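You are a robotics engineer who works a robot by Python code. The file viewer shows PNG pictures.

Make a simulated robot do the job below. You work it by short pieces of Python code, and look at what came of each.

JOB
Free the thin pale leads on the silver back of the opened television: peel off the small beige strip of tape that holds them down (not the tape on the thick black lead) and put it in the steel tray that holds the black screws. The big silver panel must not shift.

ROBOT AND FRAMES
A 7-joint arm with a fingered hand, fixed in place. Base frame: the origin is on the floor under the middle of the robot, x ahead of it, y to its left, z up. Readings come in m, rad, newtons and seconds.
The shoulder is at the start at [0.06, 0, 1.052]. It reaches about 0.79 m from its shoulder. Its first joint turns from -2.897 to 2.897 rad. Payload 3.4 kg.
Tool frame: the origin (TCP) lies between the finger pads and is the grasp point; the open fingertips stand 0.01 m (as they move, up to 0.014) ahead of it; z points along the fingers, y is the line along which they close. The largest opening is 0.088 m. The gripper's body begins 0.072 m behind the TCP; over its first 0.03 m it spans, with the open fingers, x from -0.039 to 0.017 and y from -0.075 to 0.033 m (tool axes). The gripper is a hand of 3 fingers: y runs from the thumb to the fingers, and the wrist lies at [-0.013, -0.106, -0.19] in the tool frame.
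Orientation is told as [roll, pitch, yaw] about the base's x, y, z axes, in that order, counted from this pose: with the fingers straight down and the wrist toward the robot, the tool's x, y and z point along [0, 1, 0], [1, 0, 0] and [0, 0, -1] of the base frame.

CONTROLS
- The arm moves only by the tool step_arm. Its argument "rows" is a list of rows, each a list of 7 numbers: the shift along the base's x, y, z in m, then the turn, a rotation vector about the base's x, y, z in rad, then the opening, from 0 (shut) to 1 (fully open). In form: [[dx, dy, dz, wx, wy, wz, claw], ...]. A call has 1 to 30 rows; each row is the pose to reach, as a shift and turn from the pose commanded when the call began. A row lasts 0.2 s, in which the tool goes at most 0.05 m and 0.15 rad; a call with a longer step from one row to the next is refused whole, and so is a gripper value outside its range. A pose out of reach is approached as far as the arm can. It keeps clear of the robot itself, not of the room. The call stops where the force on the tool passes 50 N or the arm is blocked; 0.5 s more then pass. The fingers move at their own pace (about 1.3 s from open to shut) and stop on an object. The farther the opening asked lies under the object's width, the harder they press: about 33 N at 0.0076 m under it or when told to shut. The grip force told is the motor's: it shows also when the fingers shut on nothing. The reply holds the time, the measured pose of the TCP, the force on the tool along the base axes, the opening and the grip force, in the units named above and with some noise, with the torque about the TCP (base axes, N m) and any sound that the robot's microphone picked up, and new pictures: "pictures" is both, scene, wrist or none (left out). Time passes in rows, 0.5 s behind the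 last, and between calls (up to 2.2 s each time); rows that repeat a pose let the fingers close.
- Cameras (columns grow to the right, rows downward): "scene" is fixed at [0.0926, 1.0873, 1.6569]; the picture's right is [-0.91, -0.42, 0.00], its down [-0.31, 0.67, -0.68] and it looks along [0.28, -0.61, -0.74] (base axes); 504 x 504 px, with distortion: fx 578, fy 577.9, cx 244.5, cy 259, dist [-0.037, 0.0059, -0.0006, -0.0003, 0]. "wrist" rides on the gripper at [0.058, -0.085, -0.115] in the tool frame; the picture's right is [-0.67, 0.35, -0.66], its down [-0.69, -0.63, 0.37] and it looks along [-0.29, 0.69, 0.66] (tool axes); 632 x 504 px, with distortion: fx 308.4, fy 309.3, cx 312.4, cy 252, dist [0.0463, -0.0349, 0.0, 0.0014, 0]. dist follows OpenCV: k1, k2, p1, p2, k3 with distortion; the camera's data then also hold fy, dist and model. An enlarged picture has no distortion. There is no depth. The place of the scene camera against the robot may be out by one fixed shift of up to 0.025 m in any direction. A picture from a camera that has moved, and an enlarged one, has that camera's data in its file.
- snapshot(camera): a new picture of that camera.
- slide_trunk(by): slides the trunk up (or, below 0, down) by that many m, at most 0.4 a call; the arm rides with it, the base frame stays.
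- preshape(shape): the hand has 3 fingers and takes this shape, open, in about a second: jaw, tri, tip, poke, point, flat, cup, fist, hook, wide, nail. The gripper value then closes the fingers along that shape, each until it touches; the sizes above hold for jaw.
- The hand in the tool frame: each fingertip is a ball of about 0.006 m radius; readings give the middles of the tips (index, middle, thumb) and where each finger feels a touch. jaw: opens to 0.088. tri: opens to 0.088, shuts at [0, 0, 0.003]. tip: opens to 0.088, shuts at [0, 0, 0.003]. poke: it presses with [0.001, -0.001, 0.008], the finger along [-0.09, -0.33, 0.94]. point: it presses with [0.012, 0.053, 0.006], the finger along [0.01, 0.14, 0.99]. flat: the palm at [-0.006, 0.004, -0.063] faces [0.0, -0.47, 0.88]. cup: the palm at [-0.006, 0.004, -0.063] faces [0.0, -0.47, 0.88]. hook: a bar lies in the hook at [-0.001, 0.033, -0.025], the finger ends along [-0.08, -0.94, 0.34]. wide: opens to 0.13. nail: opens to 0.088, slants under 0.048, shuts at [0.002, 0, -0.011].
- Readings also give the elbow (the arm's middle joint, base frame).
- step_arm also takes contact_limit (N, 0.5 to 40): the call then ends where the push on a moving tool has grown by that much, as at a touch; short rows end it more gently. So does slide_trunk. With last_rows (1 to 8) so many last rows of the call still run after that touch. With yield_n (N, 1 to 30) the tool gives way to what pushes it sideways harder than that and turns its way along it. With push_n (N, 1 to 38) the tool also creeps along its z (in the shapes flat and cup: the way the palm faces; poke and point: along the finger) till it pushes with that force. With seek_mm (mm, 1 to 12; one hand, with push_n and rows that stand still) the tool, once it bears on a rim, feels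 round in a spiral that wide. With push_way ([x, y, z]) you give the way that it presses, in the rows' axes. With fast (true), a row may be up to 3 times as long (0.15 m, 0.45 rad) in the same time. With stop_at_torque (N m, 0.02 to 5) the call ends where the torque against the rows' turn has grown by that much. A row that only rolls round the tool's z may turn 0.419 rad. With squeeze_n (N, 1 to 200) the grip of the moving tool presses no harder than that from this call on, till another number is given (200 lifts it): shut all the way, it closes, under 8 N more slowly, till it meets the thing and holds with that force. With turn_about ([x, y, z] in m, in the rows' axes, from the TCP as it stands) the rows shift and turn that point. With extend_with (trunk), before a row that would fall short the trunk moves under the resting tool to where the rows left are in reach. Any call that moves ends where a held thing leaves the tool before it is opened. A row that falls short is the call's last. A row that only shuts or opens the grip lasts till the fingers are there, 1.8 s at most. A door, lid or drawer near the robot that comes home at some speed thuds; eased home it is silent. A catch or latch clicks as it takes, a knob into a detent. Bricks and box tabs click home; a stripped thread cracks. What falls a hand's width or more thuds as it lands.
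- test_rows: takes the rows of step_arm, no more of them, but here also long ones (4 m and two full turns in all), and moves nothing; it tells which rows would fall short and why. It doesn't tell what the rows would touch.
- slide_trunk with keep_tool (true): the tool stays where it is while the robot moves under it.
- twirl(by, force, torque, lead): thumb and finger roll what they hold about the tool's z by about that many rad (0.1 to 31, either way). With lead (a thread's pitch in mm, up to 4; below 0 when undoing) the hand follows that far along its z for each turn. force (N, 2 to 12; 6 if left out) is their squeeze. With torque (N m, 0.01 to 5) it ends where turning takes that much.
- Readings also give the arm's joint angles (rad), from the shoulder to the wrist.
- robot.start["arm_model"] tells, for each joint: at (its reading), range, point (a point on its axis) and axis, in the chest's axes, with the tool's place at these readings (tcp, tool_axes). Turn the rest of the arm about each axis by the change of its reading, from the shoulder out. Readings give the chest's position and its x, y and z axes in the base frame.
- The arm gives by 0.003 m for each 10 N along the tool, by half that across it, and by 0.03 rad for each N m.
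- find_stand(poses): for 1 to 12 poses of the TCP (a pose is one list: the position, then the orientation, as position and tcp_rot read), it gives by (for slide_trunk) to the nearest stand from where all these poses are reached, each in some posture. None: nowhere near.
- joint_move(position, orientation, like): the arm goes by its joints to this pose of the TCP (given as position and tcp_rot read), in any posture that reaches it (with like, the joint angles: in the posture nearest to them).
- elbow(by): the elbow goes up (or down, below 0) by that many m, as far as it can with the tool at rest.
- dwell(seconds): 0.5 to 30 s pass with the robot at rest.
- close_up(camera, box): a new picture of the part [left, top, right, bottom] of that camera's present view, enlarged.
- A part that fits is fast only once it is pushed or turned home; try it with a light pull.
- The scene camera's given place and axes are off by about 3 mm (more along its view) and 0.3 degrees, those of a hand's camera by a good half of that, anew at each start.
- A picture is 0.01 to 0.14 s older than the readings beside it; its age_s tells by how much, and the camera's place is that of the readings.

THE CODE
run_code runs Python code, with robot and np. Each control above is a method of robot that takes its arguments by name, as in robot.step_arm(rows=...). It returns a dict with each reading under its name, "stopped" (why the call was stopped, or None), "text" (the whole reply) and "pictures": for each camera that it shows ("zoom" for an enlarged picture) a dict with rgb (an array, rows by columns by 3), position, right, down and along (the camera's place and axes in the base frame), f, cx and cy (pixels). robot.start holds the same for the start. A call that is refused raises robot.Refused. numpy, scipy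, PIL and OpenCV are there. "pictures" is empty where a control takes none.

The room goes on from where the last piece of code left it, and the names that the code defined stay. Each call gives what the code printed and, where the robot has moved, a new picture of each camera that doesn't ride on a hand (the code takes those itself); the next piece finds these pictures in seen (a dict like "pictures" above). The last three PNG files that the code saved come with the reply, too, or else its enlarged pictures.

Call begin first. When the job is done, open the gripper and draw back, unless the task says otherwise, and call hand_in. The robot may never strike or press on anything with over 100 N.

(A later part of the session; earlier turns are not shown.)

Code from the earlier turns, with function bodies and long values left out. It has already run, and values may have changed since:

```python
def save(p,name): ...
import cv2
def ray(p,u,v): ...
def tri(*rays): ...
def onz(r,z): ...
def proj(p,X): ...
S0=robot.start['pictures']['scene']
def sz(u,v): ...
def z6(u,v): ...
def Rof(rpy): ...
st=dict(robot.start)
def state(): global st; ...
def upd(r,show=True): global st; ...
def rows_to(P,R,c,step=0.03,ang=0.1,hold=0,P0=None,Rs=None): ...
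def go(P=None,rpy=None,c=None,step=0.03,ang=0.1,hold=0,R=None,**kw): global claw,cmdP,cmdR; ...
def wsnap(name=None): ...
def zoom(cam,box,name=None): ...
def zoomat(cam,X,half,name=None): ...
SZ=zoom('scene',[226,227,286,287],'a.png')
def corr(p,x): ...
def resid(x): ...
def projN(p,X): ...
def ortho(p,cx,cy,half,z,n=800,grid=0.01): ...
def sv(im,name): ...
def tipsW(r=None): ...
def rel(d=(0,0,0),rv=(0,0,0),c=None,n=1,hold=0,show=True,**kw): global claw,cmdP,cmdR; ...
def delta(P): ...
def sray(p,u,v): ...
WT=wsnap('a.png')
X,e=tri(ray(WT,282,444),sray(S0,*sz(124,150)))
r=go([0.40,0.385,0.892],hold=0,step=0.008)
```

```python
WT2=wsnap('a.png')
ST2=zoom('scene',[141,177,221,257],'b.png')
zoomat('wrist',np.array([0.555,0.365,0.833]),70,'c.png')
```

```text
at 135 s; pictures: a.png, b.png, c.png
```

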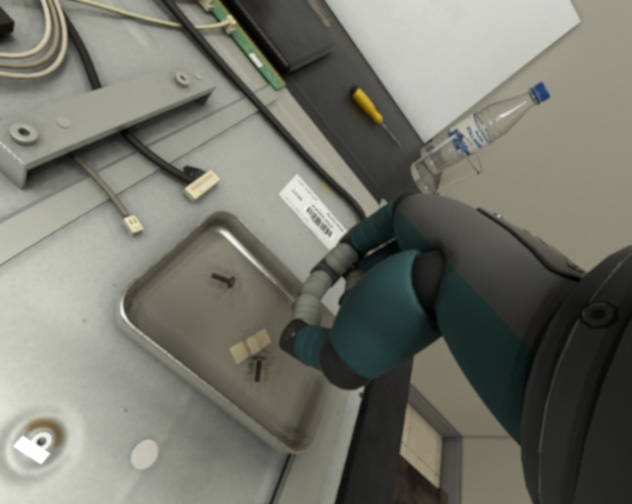

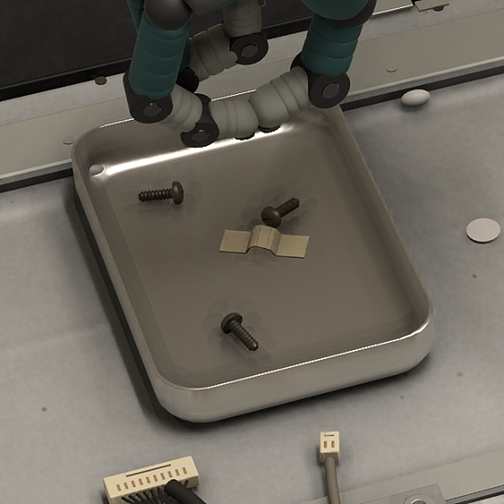

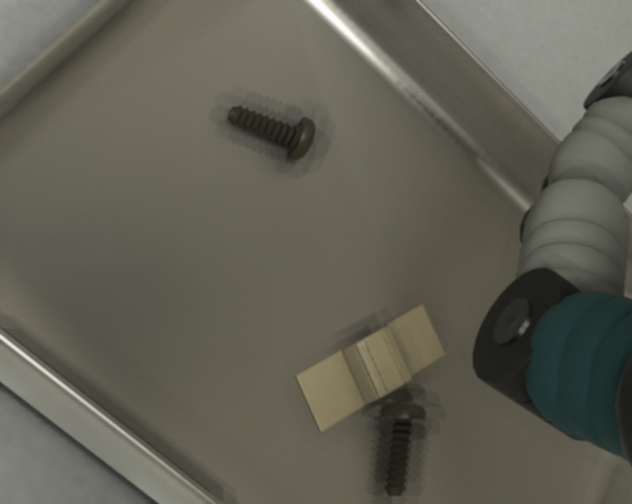

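```python
r=rel([-0.02,-0.01,0.06],n=4)
r=rel(c=1.0,n=1,hold=2,squeeze_n=200)
r=go([0.44,0.2,1.07],[0,0,0.2],hold=2)
upd(robot.dwell(seconds=2))
SE=robot.snapshot(camera='scene')['pictures']['scene']
a=cv2.cvtColor(S0['rgb'].astype('uint8'),cv2.COLOR_RGB2GRAY).astype('float32'); b=cv2.cvtColor(SE['rgb'].astype('uint8'),cv2.COLOR_RGB2GRAY).astype('float32')
for n,(x0,y0,x1,y1) in dict(label=(85,205,149,269),tray=(145,185,215,250),board=(190,275,280,340),near=(260,440,380,500),pcb=(65,290,125,420)).items():
    print(n,cv2.phaseCorrelate(a[y0:y1,x0:x1],b[y0:y1,x0:x1]))
zz=zoom('scene',[226,227,286,287])
sv(np.hstack([SZ['rgb'],zz['rgb']]).astype('uint8'),'a.png')
zoom('scene',[80,170,300,390],'b.png')
sv(np.clip(np.abs(a-b)*4,0,255).astype('uint8'),'c.png')
```

```text
t 136.5 stop None pos [0.539  0.3445 0.9468] rot [-0.003 -0.008  0.809] F [-0.4, -0.7, 0.0] T [0.0, -0.03, 0.01] w 0.0 g 5.2
    fingertips: [[0.0027, 0.0037, -0.0115], [-0.0071, -0.0017, -0.0478], [0.0021, -0.0051, -0.0134]]
t 142.0 stop None pos [0.539  0.3446 0.9464] rot [-0.003 -0.006  0.809] F [-0.1, 0.8, 0.1] T [0.03, -0.01, 0.0] w 0.083 g 0.2
    mean force: [0.04, -0.06, 0.12] | fingertips: [[0.0008, 0.049, 0.0026], [-0.0069, -0.0037, -0.04], [0.0007, -0.0499, 0.0009]]
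t 144.2 stop None pos [0.4393 0.197  1.0704] rot [ 0.004 -0.004  0.203] F [0.0, -0.5, -0.4] T [0.02, -0.01, -0.03] w 0.083 g 0.1
OFF time: 144.2
position: [0.4393, 0.197, 1.0704]
tcp_rot: [0.004, -0.004, 0.203]
contact_force: [0.0, -0.5, -0.4]
mean force: [-0.58, -0.41, -0.06]
torque: [0.02, -0.01, -0.03]
width: 0.083
grasp_force: 0.1
shape: nail
fingertips: [[0.0008, 0.049, 0.0026], [-0.0069, -0.0037, -0.04], [0.0007, -0.0499, 0.0009]]
joint angles: [-0.171, -0.084, 0.342, 1.932, -0.253, 0.681, 0.466]
elbow: [0.0694, 0.0143, 1.3116]
joints allow a turn about the tool's z of: [1.92, -2.443]
trunk travel left (down, up): [-0.525, 0.065]
chest position: [0.001, 0.0003, 1.0519]
chest axes: [[1.0, 0.0, 0.0004], [0.0, 1.0, -0.0008], [-0.0004, 0.0008, 1.0]]
t 146.2 stop None pos [0.4392 0.197  1.0703] rot [ 0.002 -0.002  0.205] F [0.1, 0.3, -1.1] T [-0.02, -0.04, -0.01] w 0.083 g 0.1
label ((0.007590502983433112, -0.00150148278891038), 0.9756960984086618)
tray ((0.0910029751827679, -0.00884844655588779), 0.932452220239757)
board ((-0.05296878633985358, 0.032439391524306416), 0.9852884854799435)
near ((0.02362649387492155, -0.028827456981733945), 0.995672061310874)
pcb ((0.021332837126337267, 0.518212510769132), 1.0003790762395035)
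at 146 s; pictures: scene, a.png, b.png, c.png
```

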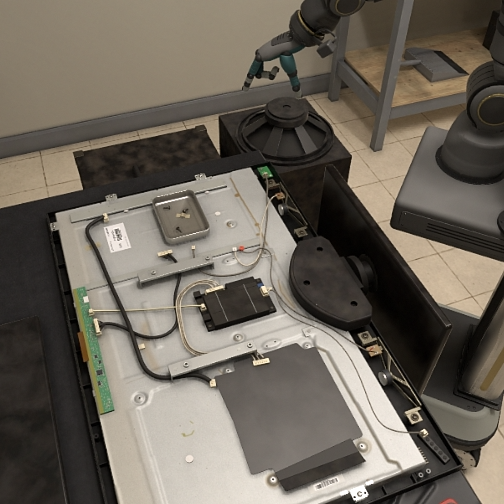

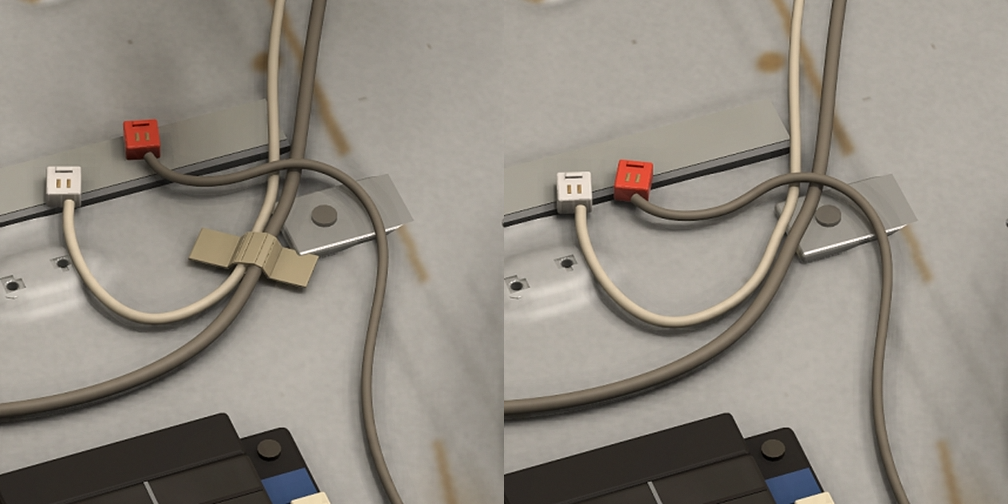

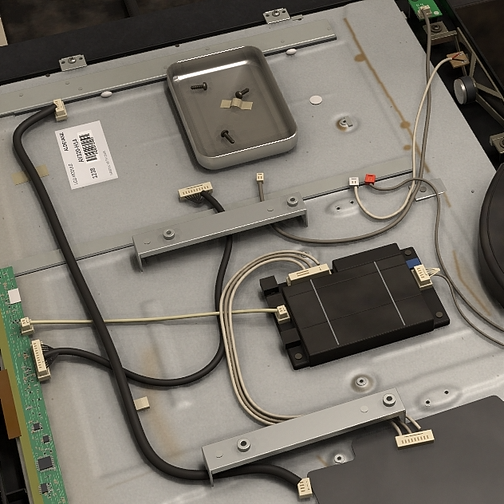

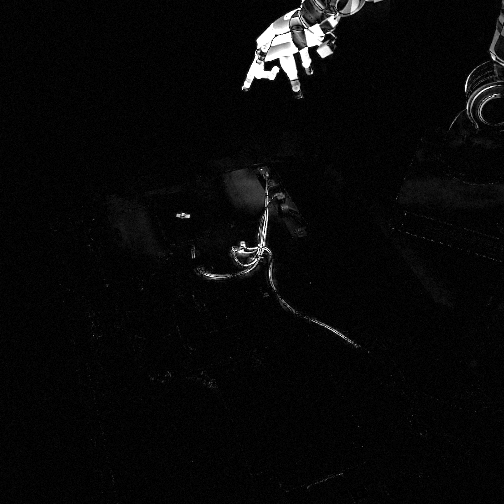

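Request:
hand_in()

```text
Handed in.
```

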